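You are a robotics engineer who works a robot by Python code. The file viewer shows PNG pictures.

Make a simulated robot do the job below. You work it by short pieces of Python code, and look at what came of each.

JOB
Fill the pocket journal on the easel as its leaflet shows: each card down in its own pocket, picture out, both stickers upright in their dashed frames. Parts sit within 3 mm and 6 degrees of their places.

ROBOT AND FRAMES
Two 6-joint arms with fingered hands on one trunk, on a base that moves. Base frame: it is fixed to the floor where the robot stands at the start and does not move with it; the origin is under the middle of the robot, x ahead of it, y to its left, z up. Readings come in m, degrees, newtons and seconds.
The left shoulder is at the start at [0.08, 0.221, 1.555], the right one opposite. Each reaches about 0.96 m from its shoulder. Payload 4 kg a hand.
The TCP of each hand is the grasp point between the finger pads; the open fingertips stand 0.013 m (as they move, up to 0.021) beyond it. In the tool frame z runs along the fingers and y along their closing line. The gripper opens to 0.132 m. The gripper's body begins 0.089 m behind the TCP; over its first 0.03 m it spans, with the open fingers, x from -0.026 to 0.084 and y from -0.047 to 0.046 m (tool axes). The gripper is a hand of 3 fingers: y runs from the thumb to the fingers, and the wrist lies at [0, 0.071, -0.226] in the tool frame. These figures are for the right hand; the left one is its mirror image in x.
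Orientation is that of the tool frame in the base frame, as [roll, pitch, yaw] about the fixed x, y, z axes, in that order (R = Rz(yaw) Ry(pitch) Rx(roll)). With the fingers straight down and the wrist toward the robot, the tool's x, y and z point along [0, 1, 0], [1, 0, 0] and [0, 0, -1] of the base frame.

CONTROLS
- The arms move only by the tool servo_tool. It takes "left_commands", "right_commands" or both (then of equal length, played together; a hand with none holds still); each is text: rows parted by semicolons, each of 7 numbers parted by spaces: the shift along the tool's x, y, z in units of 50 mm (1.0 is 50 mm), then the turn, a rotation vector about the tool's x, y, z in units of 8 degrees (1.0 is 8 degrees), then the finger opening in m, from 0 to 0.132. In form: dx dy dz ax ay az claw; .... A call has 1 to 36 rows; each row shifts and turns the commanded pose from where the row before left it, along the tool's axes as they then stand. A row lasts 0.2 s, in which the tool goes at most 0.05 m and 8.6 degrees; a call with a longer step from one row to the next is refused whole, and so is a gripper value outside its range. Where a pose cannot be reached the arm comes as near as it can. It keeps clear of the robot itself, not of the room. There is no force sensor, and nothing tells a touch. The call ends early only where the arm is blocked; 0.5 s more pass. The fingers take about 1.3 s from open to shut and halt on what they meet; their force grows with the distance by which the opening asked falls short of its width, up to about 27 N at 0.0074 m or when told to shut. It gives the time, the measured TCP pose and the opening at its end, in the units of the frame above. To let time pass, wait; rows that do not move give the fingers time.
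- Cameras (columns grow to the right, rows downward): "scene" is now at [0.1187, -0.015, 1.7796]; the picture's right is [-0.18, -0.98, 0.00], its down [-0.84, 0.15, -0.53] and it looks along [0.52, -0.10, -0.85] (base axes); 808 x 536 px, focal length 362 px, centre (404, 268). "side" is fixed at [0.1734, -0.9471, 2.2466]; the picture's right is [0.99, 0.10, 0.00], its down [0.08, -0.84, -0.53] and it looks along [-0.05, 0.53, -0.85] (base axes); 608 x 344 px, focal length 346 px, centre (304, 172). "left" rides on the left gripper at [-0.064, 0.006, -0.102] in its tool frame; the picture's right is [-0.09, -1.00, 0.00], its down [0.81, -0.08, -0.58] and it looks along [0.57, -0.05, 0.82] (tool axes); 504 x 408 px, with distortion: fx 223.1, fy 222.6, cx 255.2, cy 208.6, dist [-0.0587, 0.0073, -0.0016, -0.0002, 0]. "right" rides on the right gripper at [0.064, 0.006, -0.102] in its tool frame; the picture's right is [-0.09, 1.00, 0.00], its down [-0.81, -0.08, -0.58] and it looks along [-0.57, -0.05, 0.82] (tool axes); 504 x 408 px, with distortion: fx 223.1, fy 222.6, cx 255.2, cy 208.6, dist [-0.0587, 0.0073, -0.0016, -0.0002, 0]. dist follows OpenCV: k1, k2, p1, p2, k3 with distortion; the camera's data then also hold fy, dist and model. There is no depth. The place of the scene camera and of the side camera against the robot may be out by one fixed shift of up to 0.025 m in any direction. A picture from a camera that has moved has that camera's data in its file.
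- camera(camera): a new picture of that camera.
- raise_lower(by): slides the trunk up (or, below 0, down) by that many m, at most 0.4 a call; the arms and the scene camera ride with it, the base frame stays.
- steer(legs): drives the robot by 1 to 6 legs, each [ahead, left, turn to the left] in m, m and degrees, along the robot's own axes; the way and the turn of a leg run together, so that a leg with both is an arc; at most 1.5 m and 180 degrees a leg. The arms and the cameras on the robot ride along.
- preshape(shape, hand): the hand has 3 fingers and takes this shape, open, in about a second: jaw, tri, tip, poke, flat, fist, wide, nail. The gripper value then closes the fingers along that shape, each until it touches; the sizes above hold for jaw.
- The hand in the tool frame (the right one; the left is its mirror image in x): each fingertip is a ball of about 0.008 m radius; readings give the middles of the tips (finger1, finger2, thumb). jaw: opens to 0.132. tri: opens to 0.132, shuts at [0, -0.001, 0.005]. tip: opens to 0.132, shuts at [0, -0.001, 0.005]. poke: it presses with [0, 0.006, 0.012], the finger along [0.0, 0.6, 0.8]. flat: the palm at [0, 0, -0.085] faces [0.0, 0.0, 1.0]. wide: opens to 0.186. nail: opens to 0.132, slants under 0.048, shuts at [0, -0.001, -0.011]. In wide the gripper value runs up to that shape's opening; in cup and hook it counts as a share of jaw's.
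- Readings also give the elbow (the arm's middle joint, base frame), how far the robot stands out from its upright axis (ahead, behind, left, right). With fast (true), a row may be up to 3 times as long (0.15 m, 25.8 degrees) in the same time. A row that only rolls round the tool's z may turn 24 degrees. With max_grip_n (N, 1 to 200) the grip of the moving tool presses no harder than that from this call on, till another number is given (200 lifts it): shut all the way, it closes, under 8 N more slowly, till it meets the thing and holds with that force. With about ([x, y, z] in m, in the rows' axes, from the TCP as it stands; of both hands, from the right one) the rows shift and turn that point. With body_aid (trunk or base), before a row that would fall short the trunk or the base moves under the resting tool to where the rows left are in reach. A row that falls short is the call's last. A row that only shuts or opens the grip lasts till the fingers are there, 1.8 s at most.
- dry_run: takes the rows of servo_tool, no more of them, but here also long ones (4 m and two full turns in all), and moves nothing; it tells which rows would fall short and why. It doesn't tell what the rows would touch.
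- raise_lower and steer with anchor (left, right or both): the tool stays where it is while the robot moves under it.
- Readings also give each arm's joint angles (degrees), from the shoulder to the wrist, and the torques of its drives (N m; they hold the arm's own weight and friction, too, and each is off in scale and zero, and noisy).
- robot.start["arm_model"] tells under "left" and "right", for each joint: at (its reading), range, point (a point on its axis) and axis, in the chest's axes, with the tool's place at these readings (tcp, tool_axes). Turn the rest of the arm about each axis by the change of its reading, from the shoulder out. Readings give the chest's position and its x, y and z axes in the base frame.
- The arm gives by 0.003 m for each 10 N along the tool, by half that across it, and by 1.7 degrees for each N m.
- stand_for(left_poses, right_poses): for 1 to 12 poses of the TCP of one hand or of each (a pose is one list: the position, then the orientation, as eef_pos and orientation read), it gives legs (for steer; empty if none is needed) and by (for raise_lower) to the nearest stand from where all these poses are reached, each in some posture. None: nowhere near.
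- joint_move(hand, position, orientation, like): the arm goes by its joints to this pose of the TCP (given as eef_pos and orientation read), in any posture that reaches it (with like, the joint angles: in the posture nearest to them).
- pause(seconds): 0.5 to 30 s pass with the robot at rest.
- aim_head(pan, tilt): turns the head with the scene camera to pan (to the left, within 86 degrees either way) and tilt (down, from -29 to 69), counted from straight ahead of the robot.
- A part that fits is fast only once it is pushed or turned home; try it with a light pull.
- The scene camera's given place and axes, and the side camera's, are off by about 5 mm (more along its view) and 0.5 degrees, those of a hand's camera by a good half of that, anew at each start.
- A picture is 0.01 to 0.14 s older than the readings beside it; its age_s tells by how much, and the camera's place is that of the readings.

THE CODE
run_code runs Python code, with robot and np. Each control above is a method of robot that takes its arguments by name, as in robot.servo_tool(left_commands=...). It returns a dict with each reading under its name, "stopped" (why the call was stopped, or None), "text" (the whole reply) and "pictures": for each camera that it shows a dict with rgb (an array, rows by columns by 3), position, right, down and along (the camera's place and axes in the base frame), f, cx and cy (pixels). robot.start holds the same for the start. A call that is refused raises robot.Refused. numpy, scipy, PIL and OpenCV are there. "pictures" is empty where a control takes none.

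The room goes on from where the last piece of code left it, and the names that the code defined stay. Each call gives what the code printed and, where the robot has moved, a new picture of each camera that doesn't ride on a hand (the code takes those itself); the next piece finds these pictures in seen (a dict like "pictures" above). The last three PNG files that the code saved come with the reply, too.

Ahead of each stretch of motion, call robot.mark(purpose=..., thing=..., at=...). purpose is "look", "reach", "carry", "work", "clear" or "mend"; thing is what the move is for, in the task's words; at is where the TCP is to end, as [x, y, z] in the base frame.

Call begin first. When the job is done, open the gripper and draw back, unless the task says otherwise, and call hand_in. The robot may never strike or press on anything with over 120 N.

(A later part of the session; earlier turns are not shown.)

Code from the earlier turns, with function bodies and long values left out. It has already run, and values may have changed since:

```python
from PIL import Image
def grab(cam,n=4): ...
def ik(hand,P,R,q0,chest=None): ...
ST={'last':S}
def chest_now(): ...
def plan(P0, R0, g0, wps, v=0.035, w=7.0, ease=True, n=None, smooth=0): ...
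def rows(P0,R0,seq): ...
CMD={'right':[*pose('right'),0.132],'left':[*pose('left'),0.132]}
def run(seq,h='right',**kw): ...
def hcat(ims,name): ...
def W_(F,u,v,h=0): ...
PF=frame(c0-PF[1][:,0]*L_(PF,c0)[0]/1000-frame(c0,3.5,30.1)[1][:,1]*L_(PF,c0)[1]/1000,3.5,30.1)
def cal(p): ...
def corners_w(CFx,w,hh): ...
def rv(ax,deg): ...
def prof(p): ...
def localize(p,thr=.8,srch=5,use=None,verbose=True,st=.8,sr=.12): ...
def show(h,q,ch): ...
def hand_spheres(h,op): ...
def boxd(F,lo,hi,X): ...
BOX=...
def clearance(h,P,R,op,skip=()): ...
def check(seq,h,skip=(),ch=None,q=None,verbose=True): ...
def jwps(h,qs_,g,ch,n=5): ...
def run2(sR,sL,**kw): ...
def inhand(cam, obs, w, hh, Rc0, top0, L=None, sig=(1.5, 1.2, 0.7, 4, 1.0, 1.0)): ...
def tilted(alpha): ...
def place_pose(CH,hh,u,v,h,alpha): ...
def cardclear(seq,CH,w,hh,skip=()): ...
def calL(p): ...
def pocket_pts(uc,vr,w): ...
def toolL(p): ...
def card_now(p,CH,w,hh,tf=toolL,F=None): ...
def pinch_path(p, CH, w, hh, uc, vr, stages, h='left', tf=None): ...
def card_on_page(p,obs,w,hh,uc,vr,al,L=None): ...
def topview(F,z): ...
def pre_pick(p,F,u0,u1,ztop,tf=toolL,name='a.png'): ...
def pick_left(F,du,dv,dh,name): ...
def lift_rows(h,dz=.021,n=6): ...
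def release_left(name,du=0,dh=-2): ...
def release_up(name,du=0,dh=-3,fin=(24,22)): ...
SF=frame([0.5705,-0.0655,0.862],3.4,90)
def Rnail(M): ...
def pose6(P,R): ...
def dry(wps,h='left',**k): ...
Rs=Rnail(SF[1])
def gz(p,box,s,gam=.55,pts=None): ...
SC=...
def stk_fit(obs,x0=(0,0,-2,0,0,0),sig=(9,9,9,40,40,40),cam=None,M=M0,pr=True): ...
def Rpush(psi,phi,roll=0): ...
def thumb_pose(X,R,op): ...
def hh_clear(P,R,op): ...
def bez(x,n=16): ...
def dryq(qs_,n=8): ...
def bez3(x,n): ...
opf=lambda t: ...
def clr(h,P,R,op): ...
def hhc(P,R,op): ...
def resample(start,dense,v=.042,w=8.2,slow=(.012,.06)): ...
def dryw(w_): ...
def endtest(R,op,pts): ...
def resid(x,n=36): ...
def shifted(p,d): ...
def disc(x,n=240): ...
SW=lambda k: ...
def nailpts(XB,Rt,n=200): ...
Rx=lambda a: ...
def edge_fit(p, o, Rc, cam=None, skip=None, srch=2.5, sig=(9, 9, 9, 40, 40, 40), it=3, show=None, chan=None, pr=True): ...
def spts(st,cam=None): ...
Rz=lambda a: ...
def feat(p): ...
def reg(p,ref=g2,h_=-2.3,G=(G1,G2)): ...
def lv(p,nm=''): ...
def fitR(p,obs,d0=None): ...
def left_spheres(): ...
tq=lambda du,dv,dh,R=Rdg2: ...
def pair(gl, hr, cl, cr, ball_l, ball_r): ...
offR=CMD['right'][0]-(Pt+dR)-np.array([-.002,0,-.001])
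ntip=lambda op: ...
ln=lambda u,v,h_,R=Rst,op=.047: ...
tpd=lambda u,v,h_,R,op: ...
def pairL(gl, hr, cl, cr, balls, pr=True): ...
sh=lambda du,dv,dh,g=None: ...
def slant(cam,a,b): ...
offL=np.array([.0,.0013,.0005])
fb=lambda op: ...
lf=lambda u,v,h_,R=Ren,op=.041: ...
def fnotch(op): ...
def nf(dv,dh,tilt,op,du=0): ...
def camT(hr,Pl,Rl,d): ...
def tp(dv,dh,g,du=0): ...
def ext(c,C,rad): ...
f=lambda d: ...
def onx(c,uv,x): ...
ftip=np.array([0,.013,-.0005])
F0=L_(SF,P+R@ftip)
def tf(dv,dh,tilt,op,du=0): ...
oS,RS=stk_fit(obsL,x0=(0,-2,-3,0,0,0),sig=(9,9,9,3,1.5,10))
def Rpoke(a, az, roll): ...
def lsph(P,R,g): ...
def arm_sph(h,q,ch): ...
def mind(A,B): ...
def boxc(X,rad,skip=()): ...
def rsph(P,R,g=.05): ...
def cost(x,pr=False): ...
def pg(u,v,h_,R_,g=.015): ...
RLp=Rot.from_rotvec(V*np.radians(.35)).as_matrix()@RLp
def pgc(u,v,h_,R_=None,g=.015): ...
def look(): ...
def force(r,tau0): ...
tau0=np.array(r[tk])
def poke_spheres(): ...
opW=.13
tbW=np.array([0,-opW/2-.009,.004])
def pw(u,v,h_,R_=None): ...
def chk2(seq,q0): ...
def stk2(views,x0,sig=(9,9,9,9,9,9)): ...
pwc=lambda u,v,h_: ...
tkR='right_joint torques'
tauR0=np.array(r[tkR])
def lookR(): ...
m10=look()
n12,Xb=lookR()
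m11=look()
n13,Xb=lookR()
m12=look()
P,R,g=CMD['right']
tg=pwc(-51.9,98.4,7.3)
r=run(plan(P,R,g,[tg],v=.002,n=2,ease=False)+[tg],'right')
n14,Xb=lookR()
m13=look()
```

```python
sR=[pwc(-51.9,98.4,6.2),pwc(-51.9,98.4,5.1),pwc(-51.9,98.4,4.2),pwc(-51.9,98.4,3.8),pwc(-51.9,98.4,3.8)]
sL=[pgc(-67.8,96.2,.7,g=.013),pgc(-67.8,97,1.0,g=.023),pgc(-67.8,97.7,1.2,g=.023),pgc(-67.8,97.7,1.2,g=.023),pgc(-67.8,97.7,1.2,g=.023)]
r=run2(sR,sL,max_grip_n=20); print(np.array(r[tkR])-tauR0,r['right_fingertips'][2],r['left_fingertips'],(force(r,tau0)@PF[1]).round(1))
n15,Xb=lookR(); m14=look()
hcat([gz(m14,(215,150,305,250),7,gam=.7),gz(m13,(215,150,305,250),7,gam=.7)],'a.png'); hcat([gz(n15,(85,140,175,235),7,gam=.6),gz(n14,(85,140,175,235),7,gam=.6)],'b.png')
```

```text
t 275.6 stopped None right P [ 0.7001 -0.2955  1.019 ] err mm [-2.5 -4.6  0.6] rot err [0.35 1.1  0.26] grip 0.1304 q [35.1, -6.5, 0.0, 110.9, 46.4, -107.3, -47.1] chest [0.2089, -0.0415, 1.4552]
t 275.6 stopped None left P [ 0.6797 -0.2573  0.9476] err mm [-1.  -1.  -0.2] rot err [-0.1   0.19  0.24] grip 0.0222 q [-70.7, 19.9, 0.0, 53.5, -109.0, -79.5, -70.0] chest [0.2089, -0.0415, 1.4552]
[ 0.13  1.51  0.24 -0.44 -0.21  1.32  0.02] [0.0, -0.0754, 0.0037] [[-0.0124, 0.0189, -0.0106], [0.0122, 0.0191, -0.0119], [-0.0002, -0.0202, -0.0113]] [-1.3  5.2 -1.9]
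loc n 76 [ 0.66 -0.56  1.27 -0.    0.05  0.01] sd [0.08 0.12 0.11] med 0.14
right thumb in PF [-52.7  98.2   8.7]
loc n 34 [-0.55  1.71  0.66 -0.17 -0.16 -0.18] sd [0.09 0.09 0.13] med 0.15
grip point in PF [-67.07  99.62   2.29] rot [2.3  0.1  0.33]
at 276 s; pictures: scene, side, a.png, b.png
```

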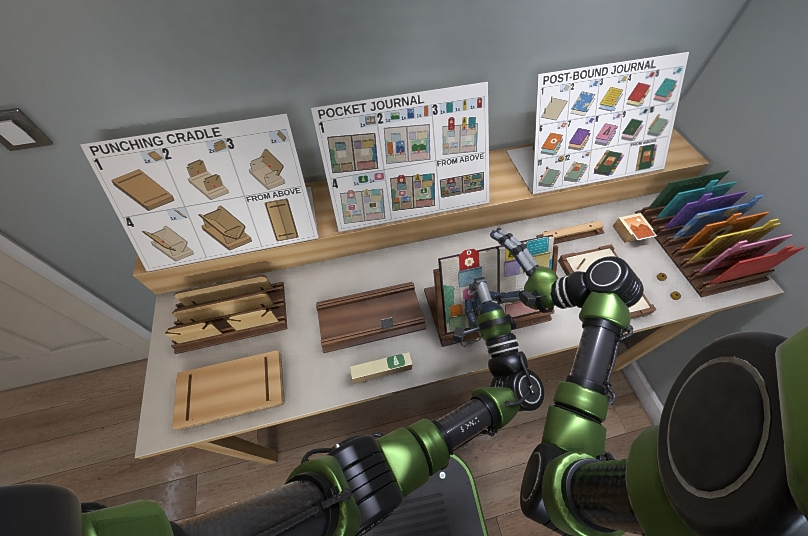

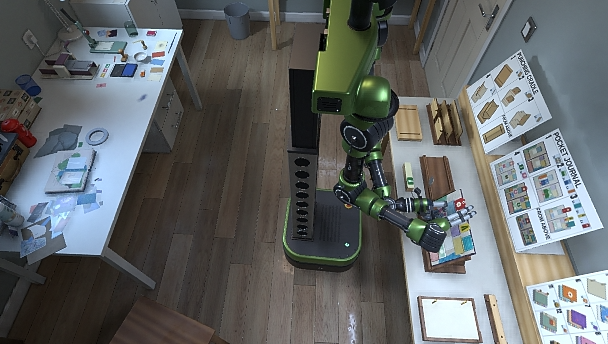

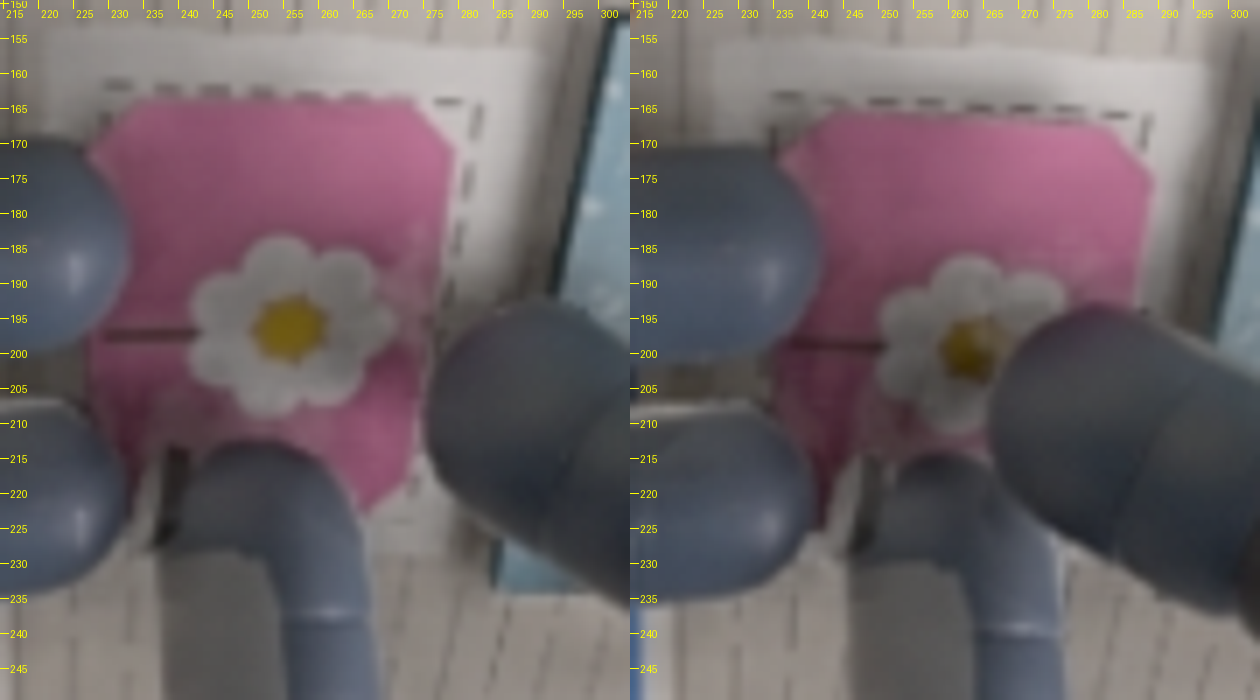

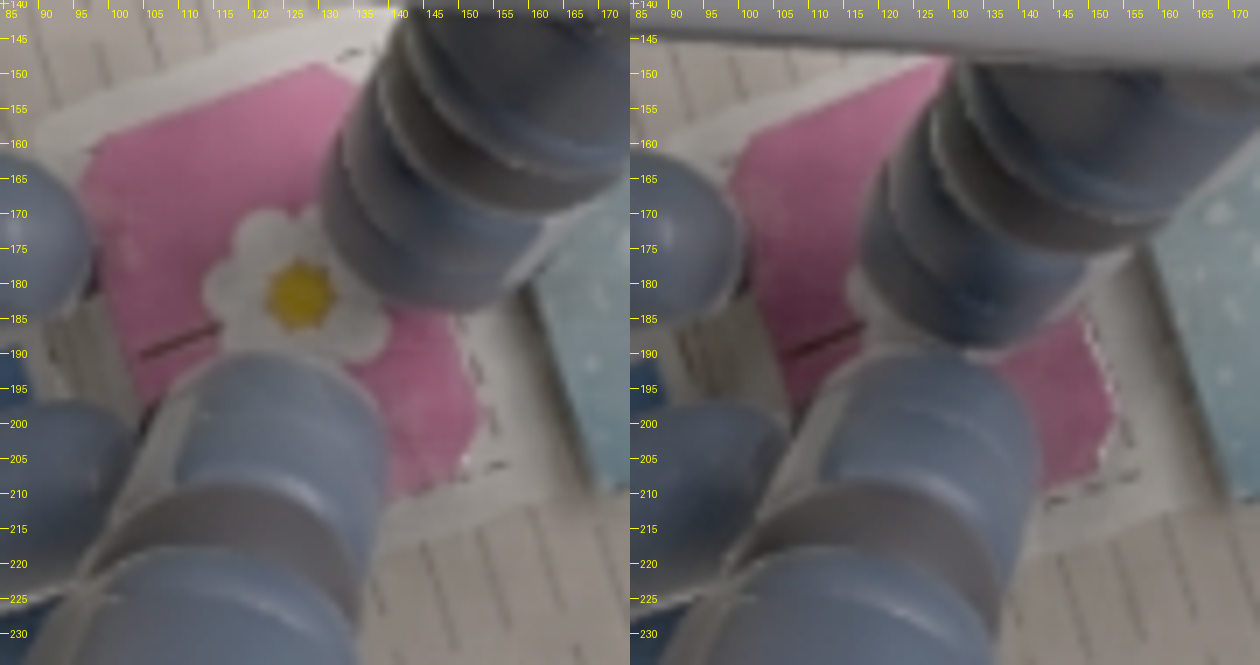

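```python
nn=localize(cal(grab('right',14)),thr=.65,st=3,sr=.4); mm_=localize(calL(grab('left',10)),thr=.7,st=1.5,sr=.3)
oR=dict(BLs=(98.7,159.4),BLb=(95.3,166),TLs=(130,148.3),TRt=(153.3,199.5),TRs=(149.7,207.4))
oL=dict(BLb=(227.2,171),BLs=(234.2,163.8),TLs=(273.5,163.8),TLt=(279.8,171.2),TRt=(272.3,218),TRs=(266.3,222.8))
hcat([gz(mm_,(220,155,290,230),9,gam=.7,pts=np.array(list(oL.values()))),gz(nn,(90,142,162,217),9,gam=.6,pts=np.array(list(oR.values())))],'a.png')
x=stk2([(nn,oR),(mm_,oL)],(-67.8,97,2,0,0,0))
```

```text
loc n 76 [ 0.67 -0.59  1.26 -0.    0.04  0.02] sd [0.08 0.12 0.11] med 0.14
loc n 34 [-0.55  1.71  0.66 -0.17 -0.16 -0.18] sd [0.09 0.09 0.13] med 0.16
pose [-68.    96.94   0.92  -3.17   1.15   0.89] sd [0.1 0.1 0.2 0.8 0.5 0.2] max res 0.8
{'BLs': np.float64(1.9), 'BLb': np.float64(2.0), 'BRb': np.float64(1.4), 'BRs': np.float64(1.1), 'TRs': np.float64(-0.1), 'TRt': np.float64(-0.2), 'TLt': np.float64(0.5), 'TLs': np.float64(0.8)}
at 276 s; pictures: a.png
```

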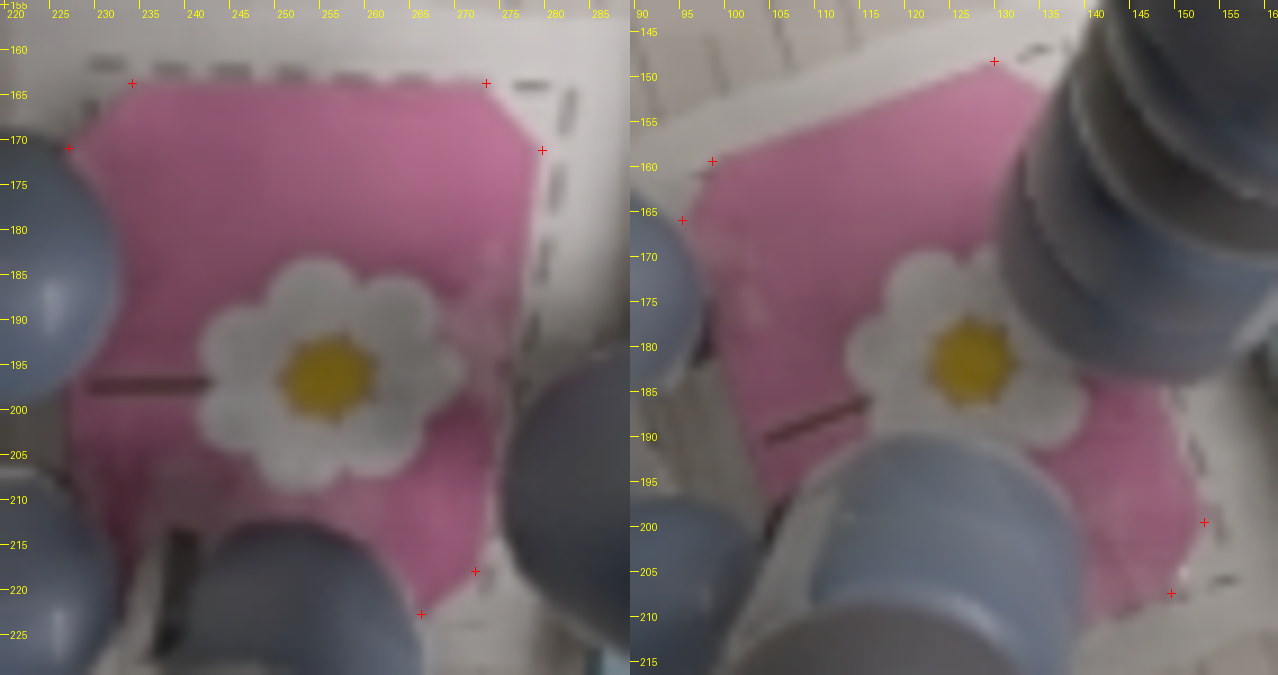

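```python
sL=[pgc(-67.8,98,2.8,g=.023),pgc(-67.8,97.4,4.2,g=.023),pgc(-67.8,96,4.6,g=.023),pgc(-67.8,94.5,4.7,g=.023),pgc(-67.8,93.5,4.7,g=.0265),pgc(-67.8,93.2,4.7,g=.0265)]
sR=[pwc(-51.9,99,3.8),pwc(-51.9,99.5,3.8)]+[pwc(-51.9,99.7,3.8)]*4
robot.mark(purpose='clear',thing='pink flower sticker',at=[float(x) for x in sL[-1][0]])
r=run2(sR,sL); print(np.array(r[tkR])-tauR0,r['right_fingertips'][2],r['left_fingertips'],(force(r,tau0)@PF[1]).round(1))
n16,Xb=lookR(); m15=look()
hcat([gz(m15,(215,150,305,250),7,gam=.7),gz(m14,(215,150,305,250),7,gam=.7)],'a.png'); hcat([gz(n16,(85,140,175,235),7,gam=.6),gz(n15,(85,140,175,235),7,gam=.6)],'b.png')
```

```text
t 277.2 stopped None right P [ 0.7026 -0.2934  1.0206] err mm [-0.7 -2.6  1.1] rot err [0.18 0.99 0.16] grip 0.1302 q [34.9, -6.5, 0.0, 111.1, 46.4, -107.1, -47.0] chest [0.2088, -0.0423, 1.4552]
t 277.2 stopped None left P [ 0.6741 -0.2595  0.9443] err mm [-1.3 -2.9 -1.4] rot err [-0.    0.19  0.14] grip 0.0254 q [-71.4, 19.8, 0.0, 53.0, -108.9, -80.1, -69.6] chest [0.2088, -0.0423, 1.4552]
[ 0.07  1.63 -0.04  0.38  0.21  1.2   0.01] [0.0001, -0.0736, 0.0038] [[-0.0118, 0.0212, -0.0098], [0.0118, 0.0212, -0.0102], [0.0009, -0.0219, -0.0103]] [-0.3  0.2 -0.2]
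loc n 75 [ 0.43 -0.71  0.49 -0.01  0.04  0.19] sd [0.07 0.13 0.1 ] med 0.12
right thumb in PF [-52.3  99.7   8.1]
loc n 38 [-1.05  1.83  1.15 -0.2  -0.18 -0.28] sd [0.08 0.08 0.11] med 0.17
grip point in PF [-66.47  93.41   5.63] rot [2.24 0.09 0.13]
at 277 s; pictures: scene, side, a.png, b.png
```

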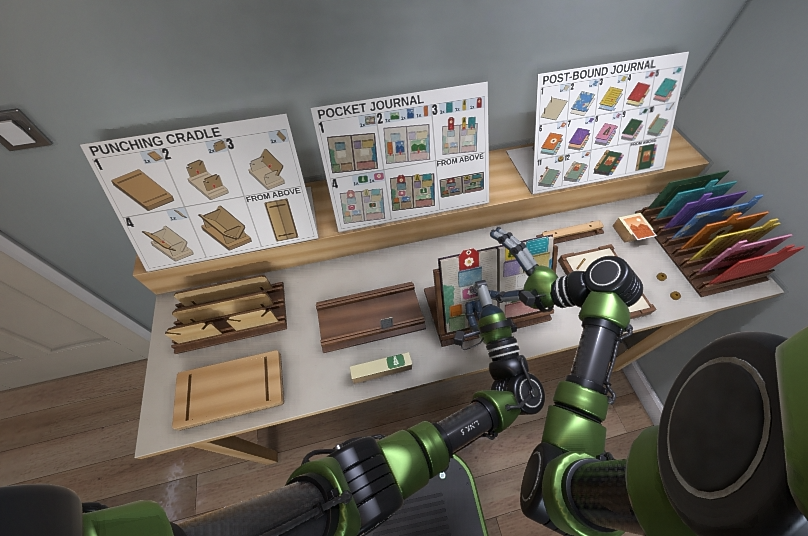

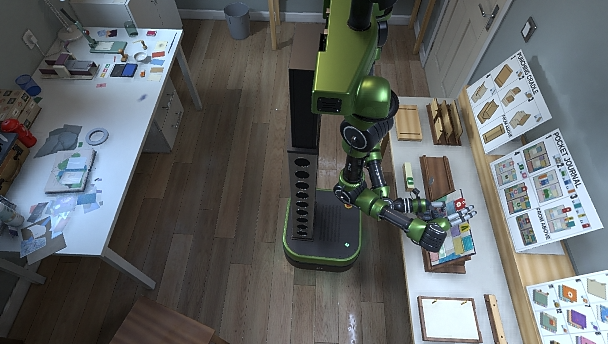

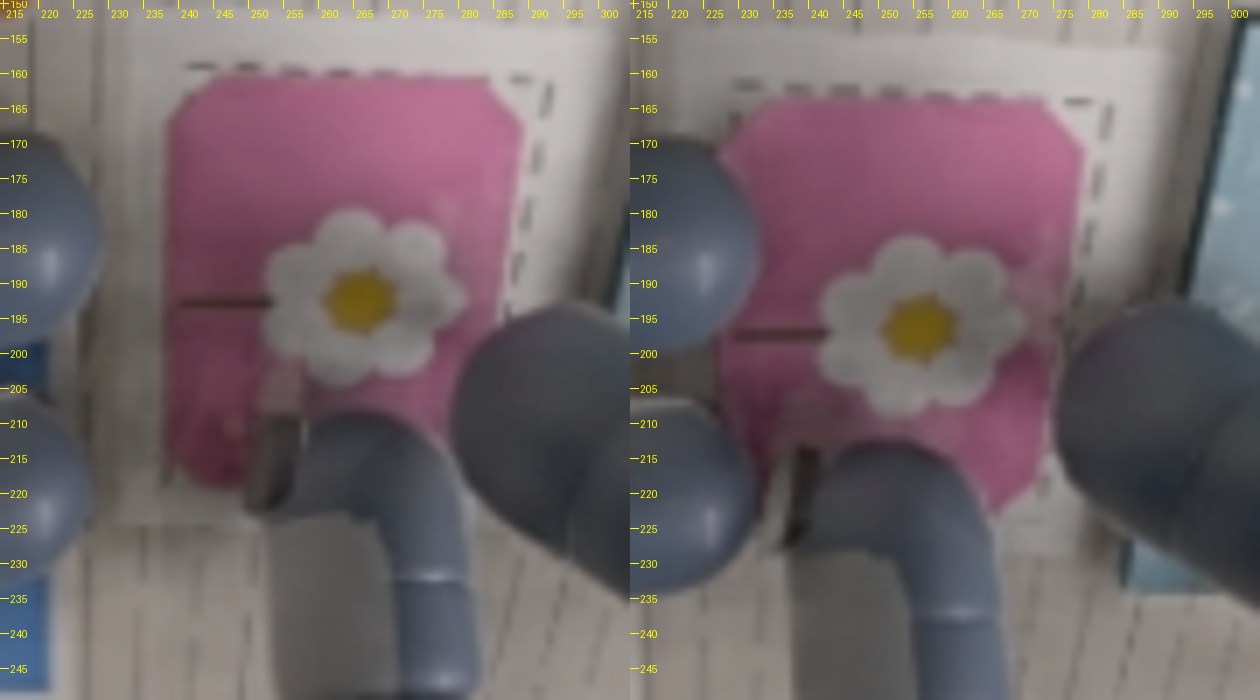

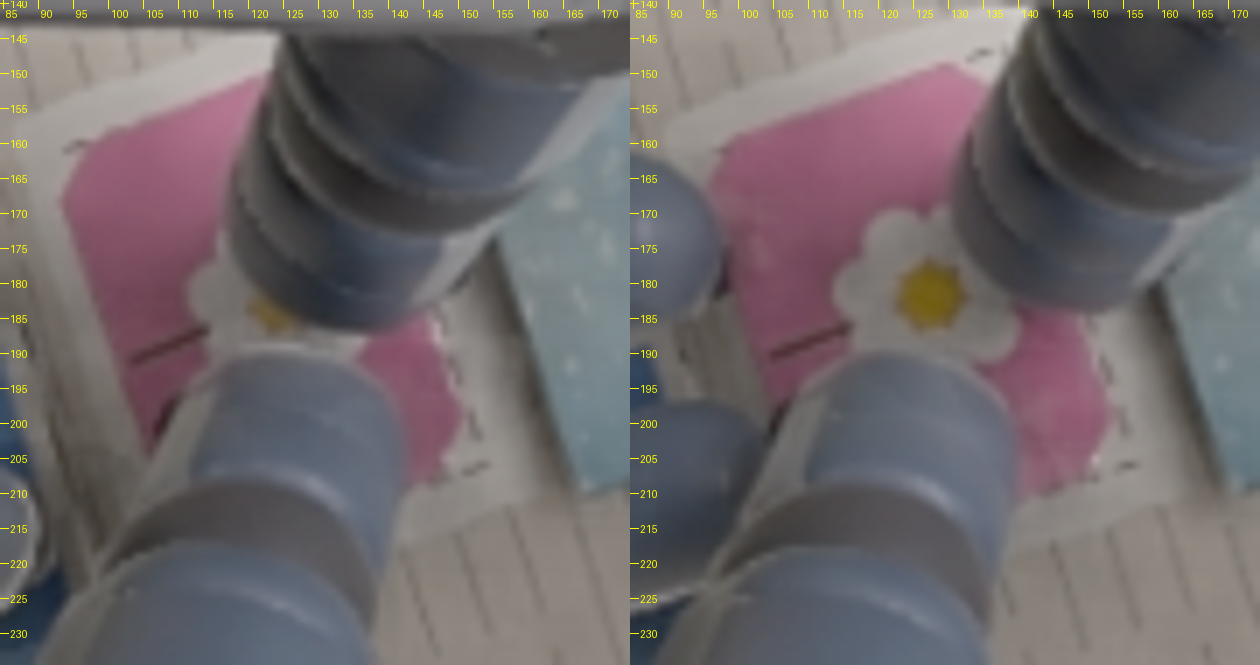

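```python
print(SC, opW, tbW, oS, F0, ftip)
print({k:(b[1:] ) for k,b in BOX.items()}.keys())
m=look(); n_,X=lookR()
hcat([gz(m,(200,120,340,260),5),gz(n_,(180,100,400,300),3.5)],'a.png')
Image.fromarray(seen['scene']['rgb']).save('b.png') if 'scene' in seen else None
```

```text
{'BLs': (-20, -10.3), 'BLb': (-16.3, -14), 'BRb': (16.3, -14), 'BRs': (20, -10.3), 'TRs': (20, 10.3), 'TRt': (16.3, 14), 'TLt': (-16.3, 14), 'TLs': (-20, 10.3)} 0.13 [ 0.    -0.074  0.004] [-0.0002 -0.0013 -0.0039] [-68.7977  -0.7695  -2.9037] [ 0.      0.013  -0.0005]
dict_keys(['page', 'jtop', 'ledge', 'lowpk', 'uppk', 'uplip', 'table', 'shelf', 'leaflet', 'cradle', 'block', 'grey', 'greenIn', 'blueIn', 'orangeIn', 'tealIn', 'yellowIn', 'redIn', 'easelbase', 'rightkit'])
loc n 38 [-1.05  1.83  1.15 -0.2  -0.18 -0.28] sd [0.08 0.08 0.11] med 0.17
grip point in PF [-66.47  93.41   5.64] rot [2.24 0.09 0.12]
loc n 75 [ 0.41 -0.75  0.49 -0.01  0.04  0.2 ] sd [0.07 0.14 0.1 ] med 0.12
right thumb in PF [-52.2  99.7   8.1]
at 277 s; pictures: a.png, b.png
```

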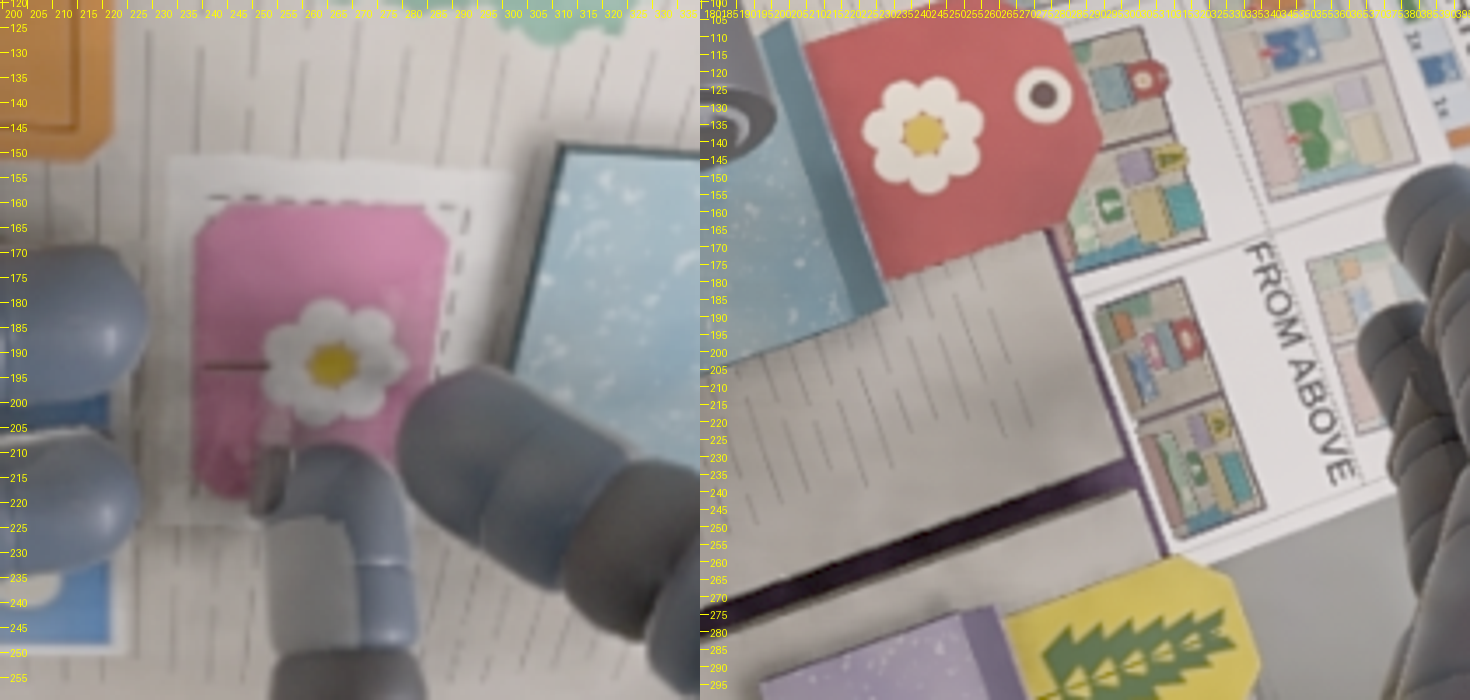

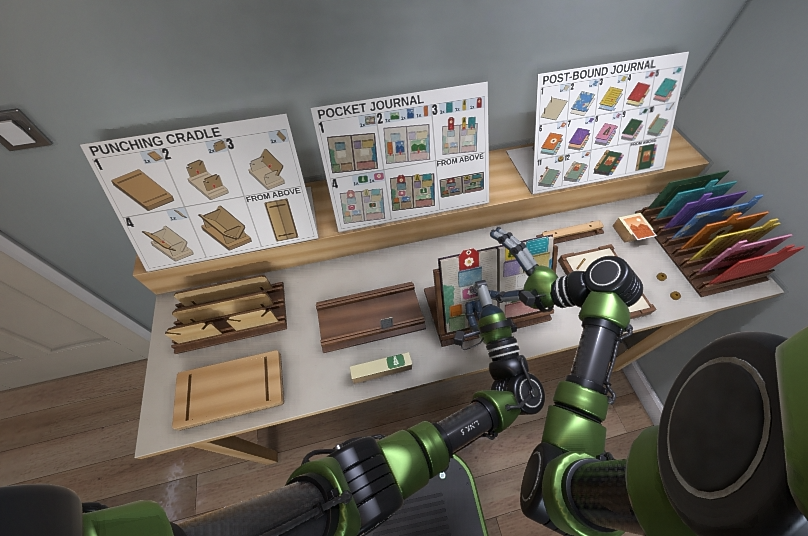

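```python
x=stk2([(m,{'BLb':(237.8,167),'BLs':(245,160.3),'TLs':(283,160.5),'TLt':(289.5,167.5),'BRs':(243.5,219.5)})],(-67.8,97,0.6,0,0,0),sig=(9,9,.3,1,1,9))
print(BOX['block'], BOX['cradle'])
for k in ['left','right']:
    print(k, ST['last'][k+'_joint angles'])
```

```text
pose [-67.77  96.81   0.43   0.06   0.8    2.2 ] sd [0.2 0.1 0.3 0.8 0.6 0.4] max res 0.52
{'BLs': np.float64(0.7), 'BLb': np.float64(0.6), 'BRb': np.float64(0.2), 'BRs': np.float64(0.1), 'TRs': np.float64(0.2), 'TRt': np.float64(0.2), 'TLt': np.float64(0.7), 'TLs': np.float64(0.7)}
((array([ 0.5705, -0.0655,  0.862 ]), array([[ 0.0593,  0.9982, -0.    ],
       [-0.9982,  0.0593, -0.    ],
       [ 0.    ,  0.    ,  1.    ]])), (-104, -4.6, -42), (34, 25, -2)) ((array([0.7712, 0.    , 0.    ]), array([[ 0.0593,  0.    , -0.9982],
       [-0.9982,  0.    , -0.0593],
       [ 0.    ,  1.    ,  0.    ]])), (-430, 820, -90), (-185, 925, 55))
left [-71.4, 19.8, 0.0, 53.0, -108.9, -80.1, -69.6]
right [34.9, -6.5, 0.0, 111.1, 46.4, -107.1, -47.0]
at 277 s; pictures: none, as the robot has not moved
```

```python
sR=plan(*CMD['right'],[pwc(-51.9,99.7,11),pwc(-48,99.9,17)],n=6)
sL=plan(*CMD['left'],[pgc(-67.8,93.2,8,g=.0265),pgc(-68.5,93.2,16,g=.0265)],n=6)
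robot.mark(purpose='clear',thing='pink sticker',at=[float(x) for x in sR[-1][0]])
r=run2(sR,sL)
m16=look()
hcat([gz(m16,(200,120,340,260),6)],'a.png')
```

```text
t 278.9 stopped None right P [ 0.6934 -0.2991  1.0271] err mm [ 1.2 -3.7  0.8] rot err [0.34 0.23 0.01] grip 0.1302 q [36.7, -7.4, 0.0, 112.7, 47.0, -108.1, -47.9] chest [0.2089, -0.0417, 1.4543]
t 278.9 stopped None left P [ 0.6667 -0.2583  0.9506] err mm [ 1.1 -1.8 -0.8] rot err [-0.11  0.29  0.04] grip 0.0254 q [-72.5, 18.4, 0.0, 56.2, -108.2, -80.6, -71.7] chest [0.2089, -0.0417, 1.4543]
loc n 52 [-0.38  0.85  0.28 -0.21 -0.19 -0.21] sd [0.07 0.08 0.12] med 0.14
grip point in PF [-68.47  93.77  16.55] rot [2.22 0.03 0.18]
at 279 s; pictures: scene, side, a.png
```

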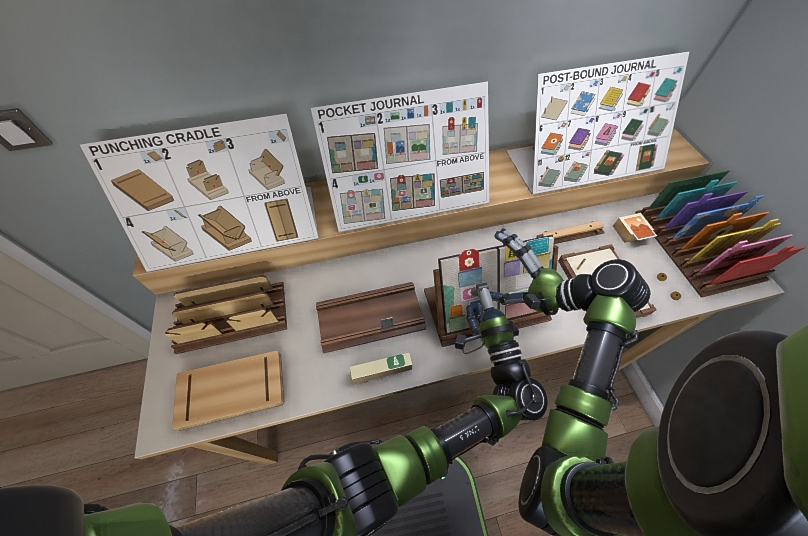

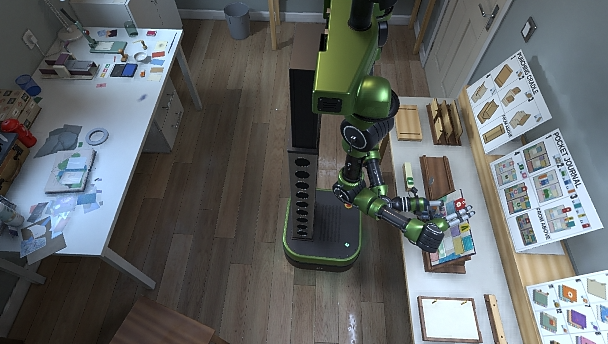

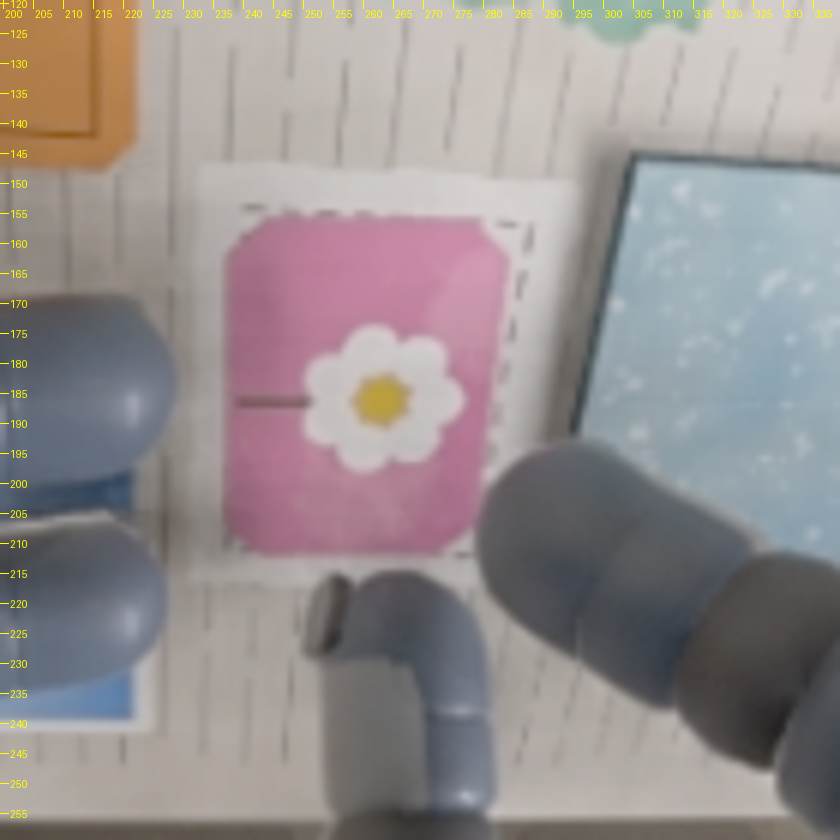

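```python
x=stk2([(m16,{'BLb':(237.0,162),'BLs':(243.7,155.7),'TLs':(278.5,156),'TLt':(284.5,162.3),'BRs':(242.3,212),'BRb':(237,207.5),'TRs':(272.3,212)})],(-67.8,97,0.6,0,0,0),sig=(9,9,.3,1,1,9))
r=ST['last']
print([k for k in r.keys()])
print(r['text'][:2500])
print(Rs.round(3), RLp.round(3))
ch=chest_now()
for tilt in (-8,0,15):
    P_,R_,g_=tf(0,10,tilt,.028,du=68)
    q,e=ik('left',P_,R_,np.array([-30,20,0,60,-60,-80,-70.]),ch); print(tilt,q.round(),e)
```

```text
pose [-67.83  96.9    0.4   -0.11   0.38   2.13] sd [0.2 0.1 0.3 0.7 0.5 0.3] max res 0.5599999999999999
{'BLs': np.float64(0.6), 'BLb': np.float64(0.5), 'BRb': np.float64(0.3), 'BRs': np.float64(0.3), 'TRs': np.float64(0.2), 'TRt': np.float64(0.3), 'TLt': np.float64(0.5), 'TLs': np.float64(0.5)}
['stopped', 'text', 'clock', 'left_eef_pos', 'left_orientation', 'left_grip_width', 'left_shape', 'left_fingertips', 'left_joint angles', 'left_joint torques', 'left_elbow', 'right_eef_pos', 'right_orientation', 'right_grip_width', 'right_shape', 'right_fingertips', 'right_joint angles', 'right_joint torques', 'right_elbow', "left joints allow a turn about the tool's z of", "right joints allow a turn about the tool's z of", 'trunk travel left (down, up)', 'robot x, y, heading', 'stands out', 'chest position', 'chest axes', 'head pan, tilt', 'pictures']
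clock: 278.9
left_eef_pos: [0.6667, -0.2583, 0.9506]
left_orientation: [-115.4, 0.5, -86.6]
left_grip_width: 0.0254
left_shape: nail
left_fingertips: [[-0.0118, 0.0212, -0.0098], [0.0118, 0.0212, -0.0102], [0.0009, -0.0219, -0.0103]]
left_joint angles: [-72.5, 18.4, 0.0, 56.2, -108.2, -80.6, -71.7]
left_joint torques: [-2.61, 12.83, -0.74, 7.63, -0.76, -0.16, 0.07]
left_elbow: [0.3331, 0.0338, 1.1095]
right_eef_pos: [0.6934, -0.2991, 1.0271]
right_orientation: [101.9, -26.2, 124.7]
right_grip_width: 0.1302
right_shape: jaw
right_fingertips: [[0.0116, 0.0727, 0.0047], [-0.0121, 0.0733, 0.0048], [0.0001, -0.0736, 0.0038]]
right_joint angles: [36.7, -7.4, 0.0, 112.7, 47.0, -108.1, -47.9]
right_joint torques: [-2.01, 6.25, -0.04, 3.81, 0.66, 0.0, -0.08]
right_elbow: [0.2779, -0.2529, 1.0792]
left joints allow a turn about the tool's z of: [70.0, -60.0]
right joints allow a turn about the tool's z of: [20.0, -110.0]
trunk travel left (down, up): [-0.707, 0.133]
robot x, y, heading: [0.2047, -0.0402, 0.3]
stands out: [0.539, 0.29, 0.309, 0.485]
chest position: [0.2089, -0.0417, 1.4543]
chest axes: [[1.0, 0.0018, -0.0012], [-0.0018, 1.0, 0.0014], [0.0012, -0.0014, 1.0]]
head pan, tilt: [-10.3, 58.0]
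[[ 0.059 -0.998  0.   ]
 [-0.998 -0.059  0.   ]
 [ 0.    -0.    -1.   ]] [[ 0.059 -0.424  0.904]
 [-0.998 -0.016  0.058]
 [-0.01  -0.905 -0.424]]
-8 [ -44.   -4.    0.  104.  -23.  -78. -133.] 2.5156352978537445e-13
0 [ -47.   -7.    0.  106.  -31.  -74. -127.] 4.0682545978561985e-13
15 [ -56.  -12.    0.  107.  -49.  -68. -113.] 5.14694217698489e-12
at 279 s; pictures: none, as the robot has not moved
```

```python
R8=Rs@Rx(-8); opP=.085
tbP=np.array([0,-(opP/2+.009),-.004])
def tp(u,v,h_,R_=None,op=None):
    R_=R8 if R_ is None else R_
    return (W_(SF,u,v,h_)-R_@tbP+offL,R_,opP if op is None else op)
ch=chest_now(); q0=np.array(ST['last']['left_joint angles'])
A=pgc(-80,96,50,g=.035); B=tp(1,39,55); C=tp(1,38,17)
qA,e=ik('left',A[0],A[1],q0,ch); print(qA.round(),e)
qB,e=ik('left',B[0],B[1],np.array([-44,-4,0,104,-23,-78,-133.]),ch); print(qB.round(),e)
mid=jwps('left',[qA,qB],.06,ch,n=6)[:-1]
mid=[(p,R_,.035+(opP-.035)*(i+1)/6) for i,(p,R_,g) in enumerate(mid)]
sL=plan(*CMD['left'],[A]+mid+[B,C],v=.035,w=6.5,smooth=1)
print(len(sL)); Q=check(sL,'left')
sRw=[pwc(-25,102,33),pwc(-5,104,60)]
sR=plan(*CMD['right'],sRw,n=7); sR=sR+[sR[-1]]*(len(sL)-len(sR))
QR=check(sR[:7],'right')
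out=[]
for i,(a,b) in enumerate(zip(sL,sR)):
    LS_=lsph(*a); RS_=rsph(b[0]-offR,b[1],.13); qr=QR[min(i,6)]
    LA=arm_sph('left',Q[i],ch); RA=arm_sph('right',qr,ch)
    out.append((mind(LS_,RS_)[0],mind(LS_,RA)[0],mind(LA,RA)[0],mind(LA,RS_)[0],boxc(*LS_)[0]))
print(np.array(out).T.round())
print(robot.dry_run(left_commands=rows(*CMD['left'][:2],sL),right_commands=rows(*CMD['right'][:2],sR))['text'][:600])
```

```text
[ -75.   14.    0.   66. -107.  -81.  -78.] 3.3512820622211924e-13
[ -47.   -5.    0.  114.  -24.  -87. -134.] 1.8355461377620627e-13
19
left 19 rows; clearance (-2.3, 'page', 0, 'row', 5) ik err 0.0 q min [ -74.   -6.   58. -108.  -87. -133.] max [-46.  17. 112. -24. -80. -73.]
right 7 rows; clearance (12.0, 'page', 0, 'row', 0) ik err 5.2 q min [  37.   -7.  113.   47. -115.  -51.] max [  45.   -6.  116.   48. -108.  -48.]
[[ 16.  27.  44.  66.  88. 101. 104. 104. 110. 116. 129. 142. 160. 178. 200. 216. 217. 216. 216.]
 [ 23.  18.  16.  14.  23.  36.  48.  61.  76.  91. 108. 126. 144. 162. 179. 194. 193. 193. 192.]
 [ 31.  26.  24.  23.  32.  44.  57.  69.  84. 100. 117. 134. 152. 170. 188. 201. 201. 201. 200.]
 [116. 123. 131. 124. 116. 113. 112. 112. 118. 125. 138. 150. 169. 186. 208. 224. 225. 224. 224.]
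 [ 16.  27.  36.  30.  20.   8.  16.  25.  37.  31.  25.  24.  29.  31.  37.  39.  36.  25.  19.]]
right hand would fall short: row 6 (row 6: joint 5 at its end (1 is at the shoulder); short by 0.009 m and 0.0 degrees; the last pose is in reach with the trunk moved by 0.05 m; with body_aid the robot looks for a place from which the rows are in reach)
left fingertips at the last pose, as now bent (base frame): [[0.537, -0.057, 0.894], [0.538, -0.081, 0.894], [0.58, -0.066, 0.889]]
right fingertips at the last pose, as now bent (base frame): [[0.689, -0.349, 1.12], [0.701, -0.367, 1.109], [0.633, -0.324, 0.985]]
at 279 s; pictures: scene, side
```

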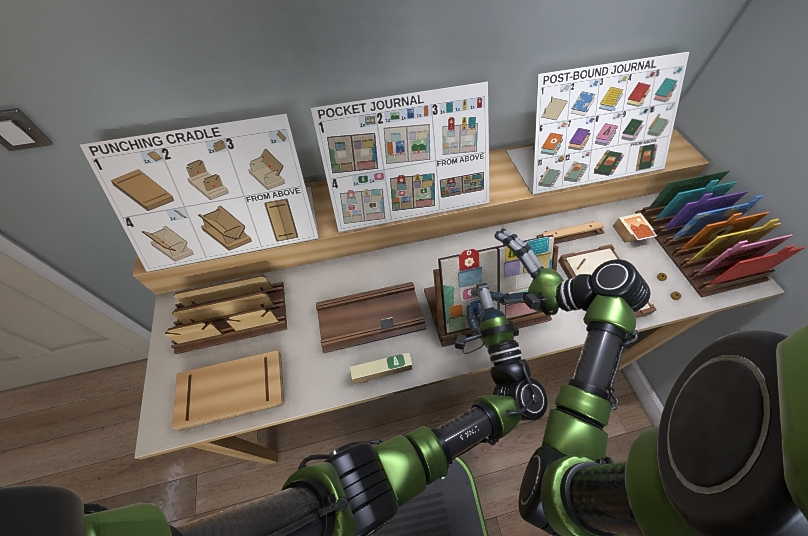

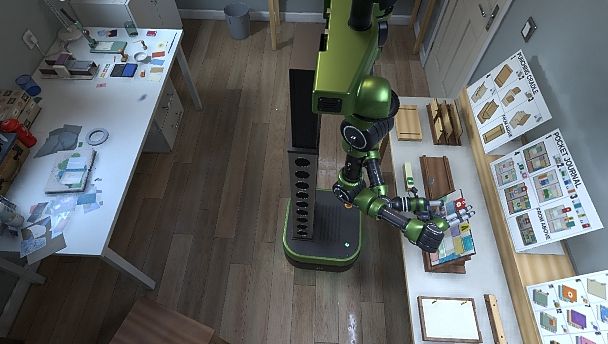

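```python
A=pgc(-84,98,50,g=.035); qA,e=ik('left',A[0],A[1],q0,ch)
mid=jwps('left',[qA,qB],.06,ch,n=6)[:-1]
off=[.026,.038,.036,.026,.012]
mid=[(p+np.array([-off[i],0,off[i]*.2]),R_,.035+(opP-.035)*(i+1)/6) for i,(p,R_,g) in enumerate(mid)]
sL=plan(*CMD['left'],[A]+mid+[B,C],v=.035,w=6.5,smooth=1)
Q=check(sL,'left')
sR=plan(*CMD['right'],[pwc(-28,99,30),pwc(-14,95,42)],n=5); QR=check(sR,'right'); sR=sR+[sR[-1]]*(len(sL)-len(sR))
out=[]
for i,(a,b) in enumerate(zip(sL,sR)):
    LS_=lsph(*a); RS_=rsph(b[0]-offR,b[1],.13); qr=QR[min(i,4)]
    LA=arm_sph('left',Q[i],ch); RA=arm_sph('right',qr,ch)
    out.append((mind(LS_,RS_)[0],mind(LS_,RA)[0],mind(LA,RA)[0],mind(LA,RS_)[0],boxc(*LS_)[0],clearance('left',*a)[0]))
print(np.array(out).T.round())
print(robot.dry_run(left_commands=rows(*CMD['left'][:2],sL),right_commands=rows(*CMD['right'][:2],sR))['text'][:600])
```

```text
left 19 rows; clearance (2.1, 'blueIn', 8, 'row', 0) ik err 0.0 q min [ -74.   -6.   58. -108.  -89. -133.] max [-47.  17. 113. -24. -80. -73.]
right 5 rows; clearance (12.7, 'page', 0, 'row', 0) ik err 0.0 q min [  37.   -7.  113.   47. -113.  -52.] max [  43.   -6.  113.   47. -108.  -48.]
[[ 17.  27.  46.  70.  88. 101. 115. 121. 124. 128. 137. 146. 161. 176. 196. 211. 211. 209. 209.]
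 [ 24.  19.  15.   6.   6.  10.  18.  29.  45.  62.  84. 105. 129. 152. 174. 192. 192. 191. 190.]
 [ 32.  27.  23.  15.  15.  18.  26.  37.  53.  71.  92. 114. 137. 161. 182. 200. 201. 199. 198.]
 [115. 121. 132. 130. 128. 128. 128. 128. 132. 136. 145. 154. 169. 184. 204. 219. 219. 217. 217.]
 [ 16.  27.  39.  42.  40.  36.  42.  50.  45.  40.  39.  41.  43.  41.  42.  40.  36.  25.  19.]
 [  2.  14.  25.  29.  26.  25.  33.  39.  32.  25.  25.  27.  36.  42.  41.  36.  24.  13.   8.]]
every row is in reach
left fingertips at the last pose, as now bent (base frame): [[0.537, -0.057, 0.894], [0.538, -0.081, 0.894], [0.58, -0.066, 0.889]]
right fingertips at the last pose, as now bent (base frame): [[0.699, -0.339, 1.103], [0.711, -0.357, 1.092], [0.644, -0.314, 0.968]]
at 279 s; pictures: scene, side
```

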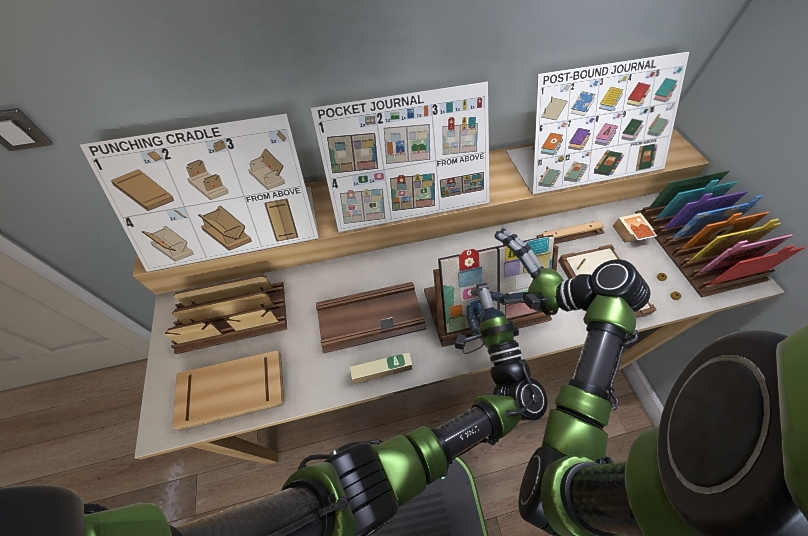

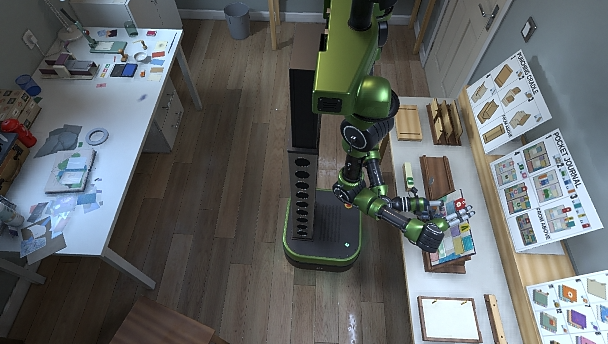

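```python
A=pgc(-98,97,50,g=.035); qA,e=ik('left',A[0],A[1],q0,ch)
mid=jwps('left',[qA,qB],.06,ch,n=6)[:-1]
off=[.022,.034,.033,.024,.011]; oy=[.012,.014,.01,.005,0]
mid=[(p+np.array([-off[i],oy[i],off[i]*.15]),R_,.035+(opP-.035)*(i+1)/6) for i,(p,R_,g) in enumerate(mid)]
sL=plan(*CMD['left'],[pgc(-72,94,26,g=.0275),A]+mid+[B,C],v=.035,w=6.5,smooth=1)
Q=check(sL,'left')
sR=plan(*CMD['right'],[pwc(-28,99,30),pwc(-14,95,42)],n=5); QR=check(sR,'right'); sR=sR+[sR[-1]]*(len(sL)-len(sR))
out=[]
for i,(a,b) in enumerate(zip(sL,sR)):
    LS_=lsph(*a); RS_=rsph(b[0]-offR,b[1],.13); qr=QR[min(i,4)]
    LA=arm_sph('left',Q[i],ch); RA=arm_sph('right',qr,ch)
    out.append((mind(LS_,RS_)[0],mind(LS_,RA)[0],mind(LA,RA)[0],mind(LA,RS_)[0],boxc(*LS_)[0],clearance('left',*a)[0]))
out=np.array(out); print(out.T.round())
t=robot.dry_run(left_commands=rows(*CMD['left'][:2],sL),right_commands=rows(*CMD['right'][:2],sR))['text']; print(t[:200])
if t.startswith('every') and out[:,:5].min()>13 and out[2:,5].min()>6:
    robot.mark(purpose='reach',thing='green sticker',at=[float(x) for x in sL[-1][0]])
    r=run2(sR,sL); print(r['left_fingertips'])
    g1=calL(grab('left',8))
    Image.fromarray(g1['rgb']).save('b.png')
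    hcat([gz(g1,(220,110,380,270),6)],'a.png')
```

```text
left 19 rows; clearance (2.0, 'blueIn', 8, 'row', 0) ik err 0.0 q min [ -74.   -6.   58. -108.  -88. -133.] max [-47.  17. 113. -24. -80. -73.]
right 5 rows; clearance (12.7, 'page', 0, 'row', 0) ik err 0.0 q min [  37.   -7.  113.   47. -113.  -52.] max [  43.   -6.  113.   47. -108.  -48.]
[[ 17.  29.  52.  81. 104. 120. 134. 137. 140. 142. 148. 154. 166. 178. 196. 211. 211. 209. 209.]
 [ 24.  22.  20.  16.  19.  25.  33.  44.  58.  73.  92. 111. 132. 153. 174. 192. 192. 191. 190.]
 [ 32.  30.  29.  25.  27.  33.  42.  52.  66.  81. 100. 119. 140. 162. 182. 200. 201. 199. 198.]
 [115. 122. 136. 139. 141. 142. 144. 145. 148. 150. 156. 162. 174. 186. 204. 219. 219. 217. 217.]
 [ 16.  26.  37.  41.  38.  41.  51.  45.  40.  36.  35.  39.  42.  41.  42.  40.  36.  25.  19.]
 [  2.  12.  23.  27.  24.  31.  43.  36.  28.  22.  20.  25.  34.  42.  41.  36.  24.  13.   8.]]
every row is in reach
left fingertips at the last pose, as now bent (base frame): [[0.537, -0.057, 0.894], [0.538, -0.081, 0.894], [0.58, -0.067, 0.889]]
right fingertips at the last pose, as now bent
t 283.3 stopped None right P [ 0.672  -0.3337  1.0352] err mm [ 1.8 -2.9  0.6] rot err [0.34 0.23 0.01] grip 0.1302 q [43.8, -6.3, 0.0, 113.0, 47.6, -114.0, -51.8] chest [0.2086, -0.0408, 1.4542]
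t 283.3 stopped None left P [ 0.5568 -0.0674  0.881 ] err mm [-0.2 -1.4 -1.7] rot err [ 0.09  0.21 -0.1 ] grip 0.0824 q [-47.4, -6.0, 0.0, 108.6, -24.4, -81.9, -130.4] chest [0.2086, -0.0408, 1.4542]
[[-0.0125, 0.05, 0.0057], [0.0124, 0.05, 0.0052], [-0.0003, -0.0514, 0.0046]]
at 283 s; pictures: scene, side, b.png, a.png
```

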